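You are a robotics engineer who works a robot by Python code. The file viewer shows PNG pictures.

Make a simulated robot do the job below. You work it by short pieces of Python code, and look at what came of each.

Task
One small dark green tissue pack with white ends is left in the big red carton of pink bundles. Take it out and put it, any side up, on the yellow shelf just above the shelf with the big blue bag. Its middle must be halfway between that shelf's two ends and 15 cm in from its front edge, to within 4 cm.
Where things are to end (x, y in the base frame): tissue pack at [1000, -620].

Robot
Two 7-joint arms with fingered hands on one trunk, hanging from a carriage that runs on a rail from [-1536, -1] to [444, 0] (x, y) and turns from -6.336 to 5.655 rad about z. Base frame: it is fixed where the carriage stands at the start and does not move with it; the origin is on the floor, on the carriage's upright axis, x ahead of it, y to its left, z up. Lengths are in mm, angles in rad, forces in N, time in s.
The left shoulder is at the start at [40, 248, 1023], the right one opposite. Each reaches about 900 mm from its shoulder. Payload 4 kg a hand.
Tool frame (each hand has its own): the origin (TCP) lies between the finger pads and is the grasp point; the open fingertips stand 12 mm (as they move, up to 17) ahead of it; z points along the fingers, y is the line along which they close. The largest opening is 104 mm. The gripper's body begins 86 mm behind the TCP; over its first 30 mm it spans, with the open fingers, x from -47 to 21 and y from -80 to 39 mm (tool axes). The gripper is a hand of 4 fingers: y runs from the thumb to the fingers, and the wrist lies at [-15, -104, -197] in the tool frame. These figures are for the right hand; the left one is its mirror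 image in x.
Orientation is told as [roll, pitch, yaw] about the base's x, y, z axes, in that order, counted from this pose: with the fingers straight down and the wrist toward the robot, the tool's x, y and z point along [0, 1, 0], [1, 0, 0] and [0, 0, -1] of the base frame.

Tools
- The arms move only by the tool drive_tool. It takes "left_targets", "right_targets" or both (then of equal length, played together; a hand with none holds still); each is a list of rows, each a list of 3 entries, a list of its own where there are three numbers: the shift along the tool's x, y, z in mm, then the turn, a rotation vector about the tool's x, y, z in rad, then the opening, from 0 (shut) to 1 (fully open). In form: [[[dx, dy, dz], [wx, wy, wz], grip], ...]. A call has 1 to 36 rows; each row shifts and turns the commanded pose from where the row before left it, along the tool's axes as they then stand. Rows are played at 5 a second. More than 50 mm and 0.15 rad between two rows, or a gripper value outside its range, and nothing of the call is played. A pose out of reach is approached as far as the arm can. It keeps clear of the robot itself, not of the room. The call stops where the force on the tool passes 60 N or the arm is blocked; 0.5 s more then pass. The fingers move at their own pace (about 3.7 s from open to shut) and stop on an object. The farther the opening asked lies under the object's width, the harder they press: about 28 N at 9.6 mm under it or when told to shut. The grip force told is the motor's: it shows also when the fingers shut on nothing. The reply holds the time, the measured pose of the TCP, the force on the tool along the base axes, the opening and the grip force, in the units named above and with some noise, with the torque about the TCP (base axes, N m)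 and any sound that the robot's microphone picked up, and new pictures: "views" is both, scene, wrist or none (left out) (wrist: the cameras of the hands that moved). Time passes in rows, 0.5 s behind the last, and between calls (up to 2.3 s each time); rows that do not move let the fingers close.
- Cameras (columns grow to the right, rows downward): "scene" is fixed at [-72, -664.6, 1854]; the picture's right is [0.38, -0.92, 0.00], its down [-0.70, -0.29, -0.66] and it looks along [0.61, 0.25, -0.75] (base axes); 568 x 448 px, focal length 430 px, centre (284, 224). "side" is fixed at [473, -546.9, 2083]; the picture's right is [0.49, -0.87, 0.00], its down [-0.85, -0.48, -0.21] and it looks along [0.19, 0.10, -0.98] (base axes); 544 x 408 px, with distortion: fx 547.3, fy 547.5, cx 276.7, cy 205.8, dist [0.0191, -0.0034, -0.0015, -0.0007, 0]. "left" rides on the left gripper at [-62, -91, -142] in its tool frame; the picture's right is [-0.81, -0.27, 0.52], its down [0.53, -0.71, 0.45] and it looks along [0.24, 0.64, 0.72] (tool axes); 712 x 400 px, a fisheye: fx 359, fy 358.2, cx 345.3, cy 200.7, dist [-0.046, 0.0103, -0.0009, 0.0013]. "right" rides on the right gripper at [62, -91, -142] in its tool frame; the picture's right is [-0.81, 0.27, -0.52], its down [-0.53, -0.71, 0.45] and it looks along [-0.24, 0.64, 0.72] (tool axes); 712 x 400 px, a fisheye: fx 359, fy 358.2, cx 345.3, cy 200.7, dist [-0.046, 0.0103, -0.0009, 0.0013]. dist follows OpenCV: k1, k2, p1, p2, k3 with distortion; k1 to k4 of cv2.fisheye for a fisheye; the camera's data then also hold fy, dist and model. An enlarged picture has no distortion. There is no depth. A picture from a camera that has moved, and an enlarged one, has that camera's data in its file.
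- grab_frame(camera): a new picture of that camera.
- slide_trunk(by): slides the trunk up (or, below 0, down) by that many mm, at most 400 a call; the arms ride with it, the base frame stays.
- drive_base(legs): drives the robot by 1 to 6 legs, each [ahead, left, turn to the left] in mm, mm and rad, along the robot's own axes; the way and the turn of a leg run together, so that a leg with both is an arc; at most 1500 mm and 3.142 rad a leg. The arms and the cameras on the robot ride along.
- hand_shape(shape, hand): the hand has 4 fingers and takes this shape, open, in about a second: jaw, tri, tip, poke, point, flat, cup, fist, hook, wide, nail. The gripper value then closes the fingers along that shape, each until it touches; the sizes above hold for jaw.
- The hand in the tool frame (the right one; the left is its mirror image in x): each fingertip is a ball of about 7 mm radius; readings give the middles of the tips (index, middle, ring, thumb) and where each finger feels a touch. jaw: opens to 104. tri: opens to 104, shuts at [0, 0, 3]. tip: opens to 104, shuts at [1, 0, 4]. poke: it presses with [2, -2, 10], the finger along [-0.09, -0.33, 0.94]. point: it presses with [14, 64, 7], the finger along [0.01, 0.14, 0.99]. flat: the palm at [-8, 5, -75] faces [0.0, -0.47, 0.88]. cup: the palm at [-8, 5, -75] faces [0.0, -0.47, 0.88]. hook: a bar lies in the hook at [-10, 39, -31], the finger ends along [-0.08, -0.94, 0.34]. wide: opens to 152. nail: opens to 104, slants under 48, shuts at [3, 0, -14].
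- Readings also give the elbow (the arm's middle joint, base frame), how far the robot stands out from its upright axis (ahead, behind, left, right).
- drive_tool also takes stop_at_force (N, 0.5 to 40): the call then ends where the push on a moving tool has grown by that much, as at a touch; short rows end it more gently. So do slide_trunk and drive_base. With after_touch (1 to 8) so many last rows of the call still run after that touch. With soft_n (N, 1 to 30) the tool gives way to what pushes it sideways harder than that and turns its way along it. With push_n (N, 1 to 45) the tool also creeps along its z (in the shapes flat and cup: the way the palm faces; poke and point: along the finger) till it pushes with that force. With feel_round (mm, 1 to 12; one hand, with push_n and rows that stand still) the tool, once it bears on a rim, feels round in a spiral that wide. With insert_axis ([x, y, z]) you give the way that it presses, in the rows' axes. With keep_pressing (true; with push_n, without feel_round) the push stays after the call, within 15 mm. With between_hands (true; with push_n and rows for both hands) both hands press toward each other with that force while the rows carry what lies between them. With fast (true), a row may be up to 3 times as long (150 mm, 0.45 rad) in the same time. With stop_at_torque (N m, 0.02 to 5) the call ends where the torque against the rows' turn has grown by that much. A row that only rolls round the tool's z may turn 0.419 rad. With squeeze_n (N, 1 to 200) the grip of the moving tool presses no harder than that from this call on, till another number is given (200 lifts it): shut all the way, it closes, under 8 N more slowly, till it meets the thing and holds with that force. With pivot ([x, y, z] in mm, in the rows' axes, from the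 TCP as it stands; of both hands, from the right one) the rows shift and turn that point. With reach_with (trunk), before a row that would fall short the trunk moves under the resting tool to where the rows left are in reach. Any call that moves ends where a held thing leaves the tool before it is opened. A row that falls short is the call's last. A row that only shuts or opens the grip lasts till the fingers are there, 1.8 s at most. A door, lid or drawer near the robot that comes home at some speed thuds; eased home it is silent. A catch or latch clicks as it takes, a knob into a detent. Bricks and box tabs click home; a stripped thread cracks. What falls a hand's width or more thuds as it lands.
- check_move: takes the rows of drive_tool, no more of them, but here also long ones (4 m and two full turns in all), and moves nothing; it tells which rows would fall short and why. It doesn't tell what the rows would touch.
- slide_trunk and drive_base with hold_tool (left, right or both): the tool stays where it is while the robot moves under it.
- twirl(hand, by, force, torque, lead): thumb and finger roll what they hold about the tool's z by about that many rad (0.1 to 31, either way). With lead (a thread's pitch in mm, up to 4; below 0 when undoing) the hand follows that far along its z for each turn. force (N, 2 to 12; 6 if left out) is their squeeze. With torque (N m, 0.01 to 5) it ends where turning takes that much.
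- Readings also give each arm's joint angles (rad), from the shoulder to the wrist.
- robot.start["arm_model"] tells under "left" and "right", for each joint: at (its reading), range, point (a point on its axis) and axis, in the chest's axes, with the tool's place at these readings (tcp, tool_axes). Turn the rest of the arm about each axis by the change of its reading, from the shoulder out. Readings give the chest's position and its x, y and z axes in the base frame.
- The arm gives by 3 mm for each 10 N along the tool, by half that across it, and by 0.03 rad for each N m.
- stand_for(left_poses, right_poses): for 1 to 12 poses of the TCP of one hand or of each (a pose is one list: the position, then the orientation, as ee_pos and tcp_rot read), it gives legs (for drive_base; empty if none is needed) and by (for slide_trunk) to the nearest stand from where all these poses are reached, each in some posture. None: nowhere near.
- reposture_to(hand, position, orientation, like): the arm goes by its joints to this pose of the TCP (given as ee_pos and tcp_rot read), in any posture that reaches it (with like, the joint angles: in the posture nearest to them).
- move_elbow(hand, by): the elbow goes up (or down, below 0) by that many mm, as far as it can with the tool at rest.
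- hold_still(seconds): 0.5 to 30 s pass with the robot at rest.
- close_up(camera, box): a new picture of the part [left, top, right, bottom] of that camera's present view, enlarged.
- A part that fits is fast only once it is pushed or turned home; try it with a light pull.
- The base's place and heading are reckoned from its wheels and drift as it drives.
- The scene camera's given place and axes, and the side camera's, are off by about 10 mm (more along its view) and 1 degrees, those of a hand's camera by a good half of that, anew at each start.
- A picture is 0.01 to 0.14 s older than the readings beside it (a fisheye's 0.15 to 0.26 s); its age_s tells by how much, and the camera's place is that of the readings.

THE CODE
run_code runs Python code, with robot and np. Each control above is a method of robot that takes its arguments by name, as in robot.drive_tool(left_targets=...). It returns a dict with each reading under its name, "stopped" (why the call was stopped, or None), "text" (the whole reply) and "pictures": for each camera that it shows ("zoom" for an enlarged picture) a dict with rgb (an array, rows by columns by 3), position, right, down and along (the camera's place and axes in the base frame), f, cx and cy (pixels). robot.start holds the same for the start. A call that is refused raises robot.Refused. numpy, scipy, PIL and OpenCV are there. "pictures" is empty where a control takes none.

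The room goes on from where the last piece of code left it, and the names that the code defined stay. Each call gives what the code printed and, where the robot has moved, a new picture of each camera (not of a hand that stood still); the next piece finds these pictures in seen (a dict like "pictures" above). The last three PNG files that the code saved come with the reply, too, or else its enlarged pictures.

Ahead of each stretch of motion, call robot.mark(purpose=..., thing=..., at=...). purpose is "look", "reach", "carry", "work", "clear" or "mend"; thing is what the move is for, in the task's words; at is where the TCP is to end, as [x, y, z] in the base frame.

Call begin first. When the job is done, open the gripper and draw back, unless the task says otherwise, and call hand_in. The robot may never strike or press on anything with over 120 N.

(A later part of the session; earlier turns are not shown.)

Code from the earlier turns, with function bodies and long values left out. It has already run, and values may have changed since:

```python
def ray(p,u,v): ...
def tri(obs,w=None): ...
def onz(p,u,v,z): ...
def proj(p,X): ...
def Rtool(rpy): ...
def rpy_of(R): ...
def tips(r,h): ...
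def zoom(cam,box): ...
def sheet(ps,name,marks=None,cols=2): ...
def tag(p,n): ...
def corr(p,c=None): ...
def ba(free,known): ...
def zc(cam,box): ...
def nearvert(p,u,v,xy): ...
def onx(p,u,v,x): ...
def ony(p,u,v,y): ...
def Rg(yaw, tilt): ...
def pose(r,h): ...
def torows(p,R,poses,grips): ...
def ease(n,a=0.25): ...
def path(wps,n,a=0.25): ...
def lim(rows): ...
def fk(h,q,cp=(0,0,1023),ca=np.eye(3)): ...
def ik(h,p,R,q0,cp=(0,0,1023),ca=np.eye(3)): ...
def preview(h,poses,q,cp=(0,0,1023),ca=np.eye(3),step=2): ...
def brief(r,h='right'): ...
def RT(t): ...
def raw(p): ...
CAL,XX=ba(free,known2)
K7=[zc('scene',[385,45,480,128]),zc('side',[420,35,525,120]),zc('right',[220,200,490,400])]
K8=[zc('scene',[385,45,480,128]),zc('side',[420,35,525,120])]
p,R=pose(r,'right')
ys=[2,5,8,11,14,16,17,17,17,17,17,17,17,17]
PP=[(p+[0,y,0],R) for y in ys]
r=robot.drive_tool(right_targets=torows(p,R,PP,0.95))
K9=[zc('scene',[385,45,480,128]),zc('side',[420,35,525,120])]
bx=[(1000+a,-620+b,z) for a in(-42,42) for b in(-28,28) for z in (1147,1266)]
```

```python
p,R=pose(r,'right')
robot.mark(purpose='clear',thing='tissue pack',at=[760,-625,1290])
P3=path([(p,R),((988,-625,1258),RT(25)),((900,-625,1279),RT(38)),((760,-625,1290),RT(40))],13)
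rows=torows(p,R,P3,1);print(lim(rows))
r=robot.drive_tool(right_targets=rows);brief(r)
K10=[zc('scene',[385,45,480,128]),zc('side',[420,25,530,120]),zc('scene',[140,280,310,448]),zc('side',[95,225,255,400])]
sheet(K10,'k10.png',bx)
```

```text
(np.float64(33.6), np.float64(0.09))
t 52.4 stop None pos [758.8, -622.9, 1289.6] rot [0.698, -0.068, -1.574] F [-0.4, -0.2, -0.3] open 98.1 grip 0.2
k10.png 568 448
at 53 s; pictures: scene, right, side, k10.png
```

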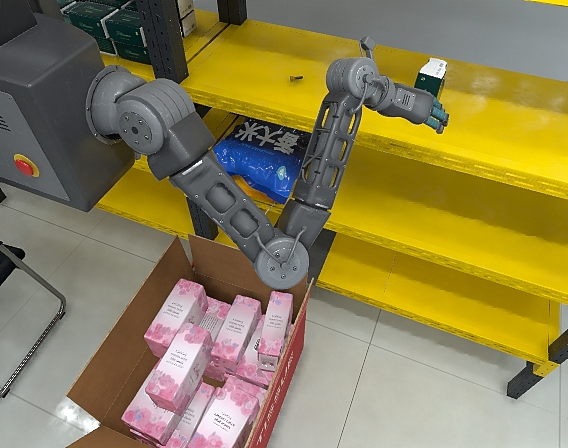

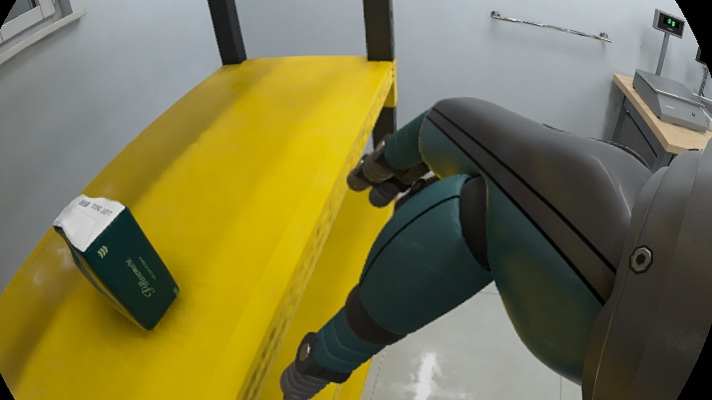

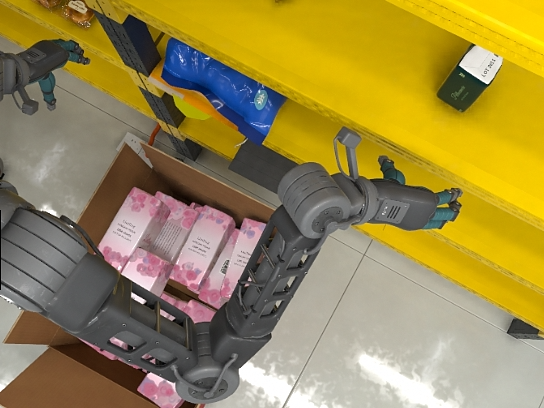

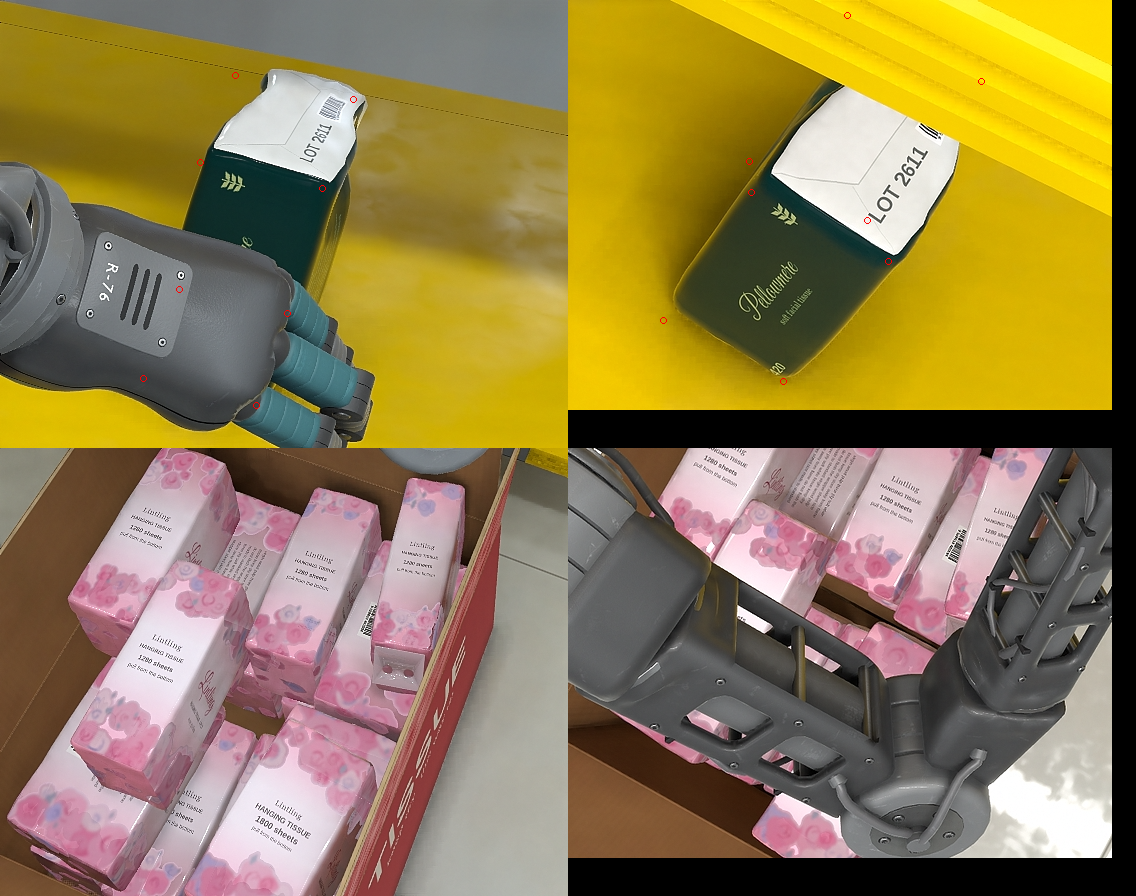

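```python
Rc=corr(tag(seen['right'],'right'))
Dt=tri([(K10[0],215,148),(K10[1],772-568,174),(Rc,84,252)]);Ct=tri([(K10[0],331,181),(K10[1],898-568,255),(Rc,126,207)])
Db=tri([(K9[0],151,372),(K10[1],675-568,305),(Rc,149,331)]);Cb=tri([(K9[0],267,401),(K10[1],790-568,377),(Rc,179,292)])
print(Dt,Ct,Db,Cb)
mid=np.mean([a[0] for a in (Dt,Ct,Db,Cb)],0)+[41,0,0]
print('middle',mid,'shelf mid y',(XX['brU'][1]+XX['brLowR'][1])/2,'in from the front',mid[0]-853)
```

```text
(array([ 963.6, -597. , 1272.1]), [0.8, 2.5, 2.9]) (array([ 956.9, -650.9, 1271.8]), [0.7, 2.2, 2.3]) (array([ 967. , -594.6, 1148.3]), [2.3, 1.8, 3.7]) (array([ 960.9, -651. , 1149.1]), [1.4, 1.8, 0.8])
middle [1003.1 -623.4 1210.3] shelf mid y -615.5340084035482 in from the front 150.06970832647335
at 53 s; pictures: none, as the robot has not moved
```

Request:
hand_in()

```text
Handed in.
```

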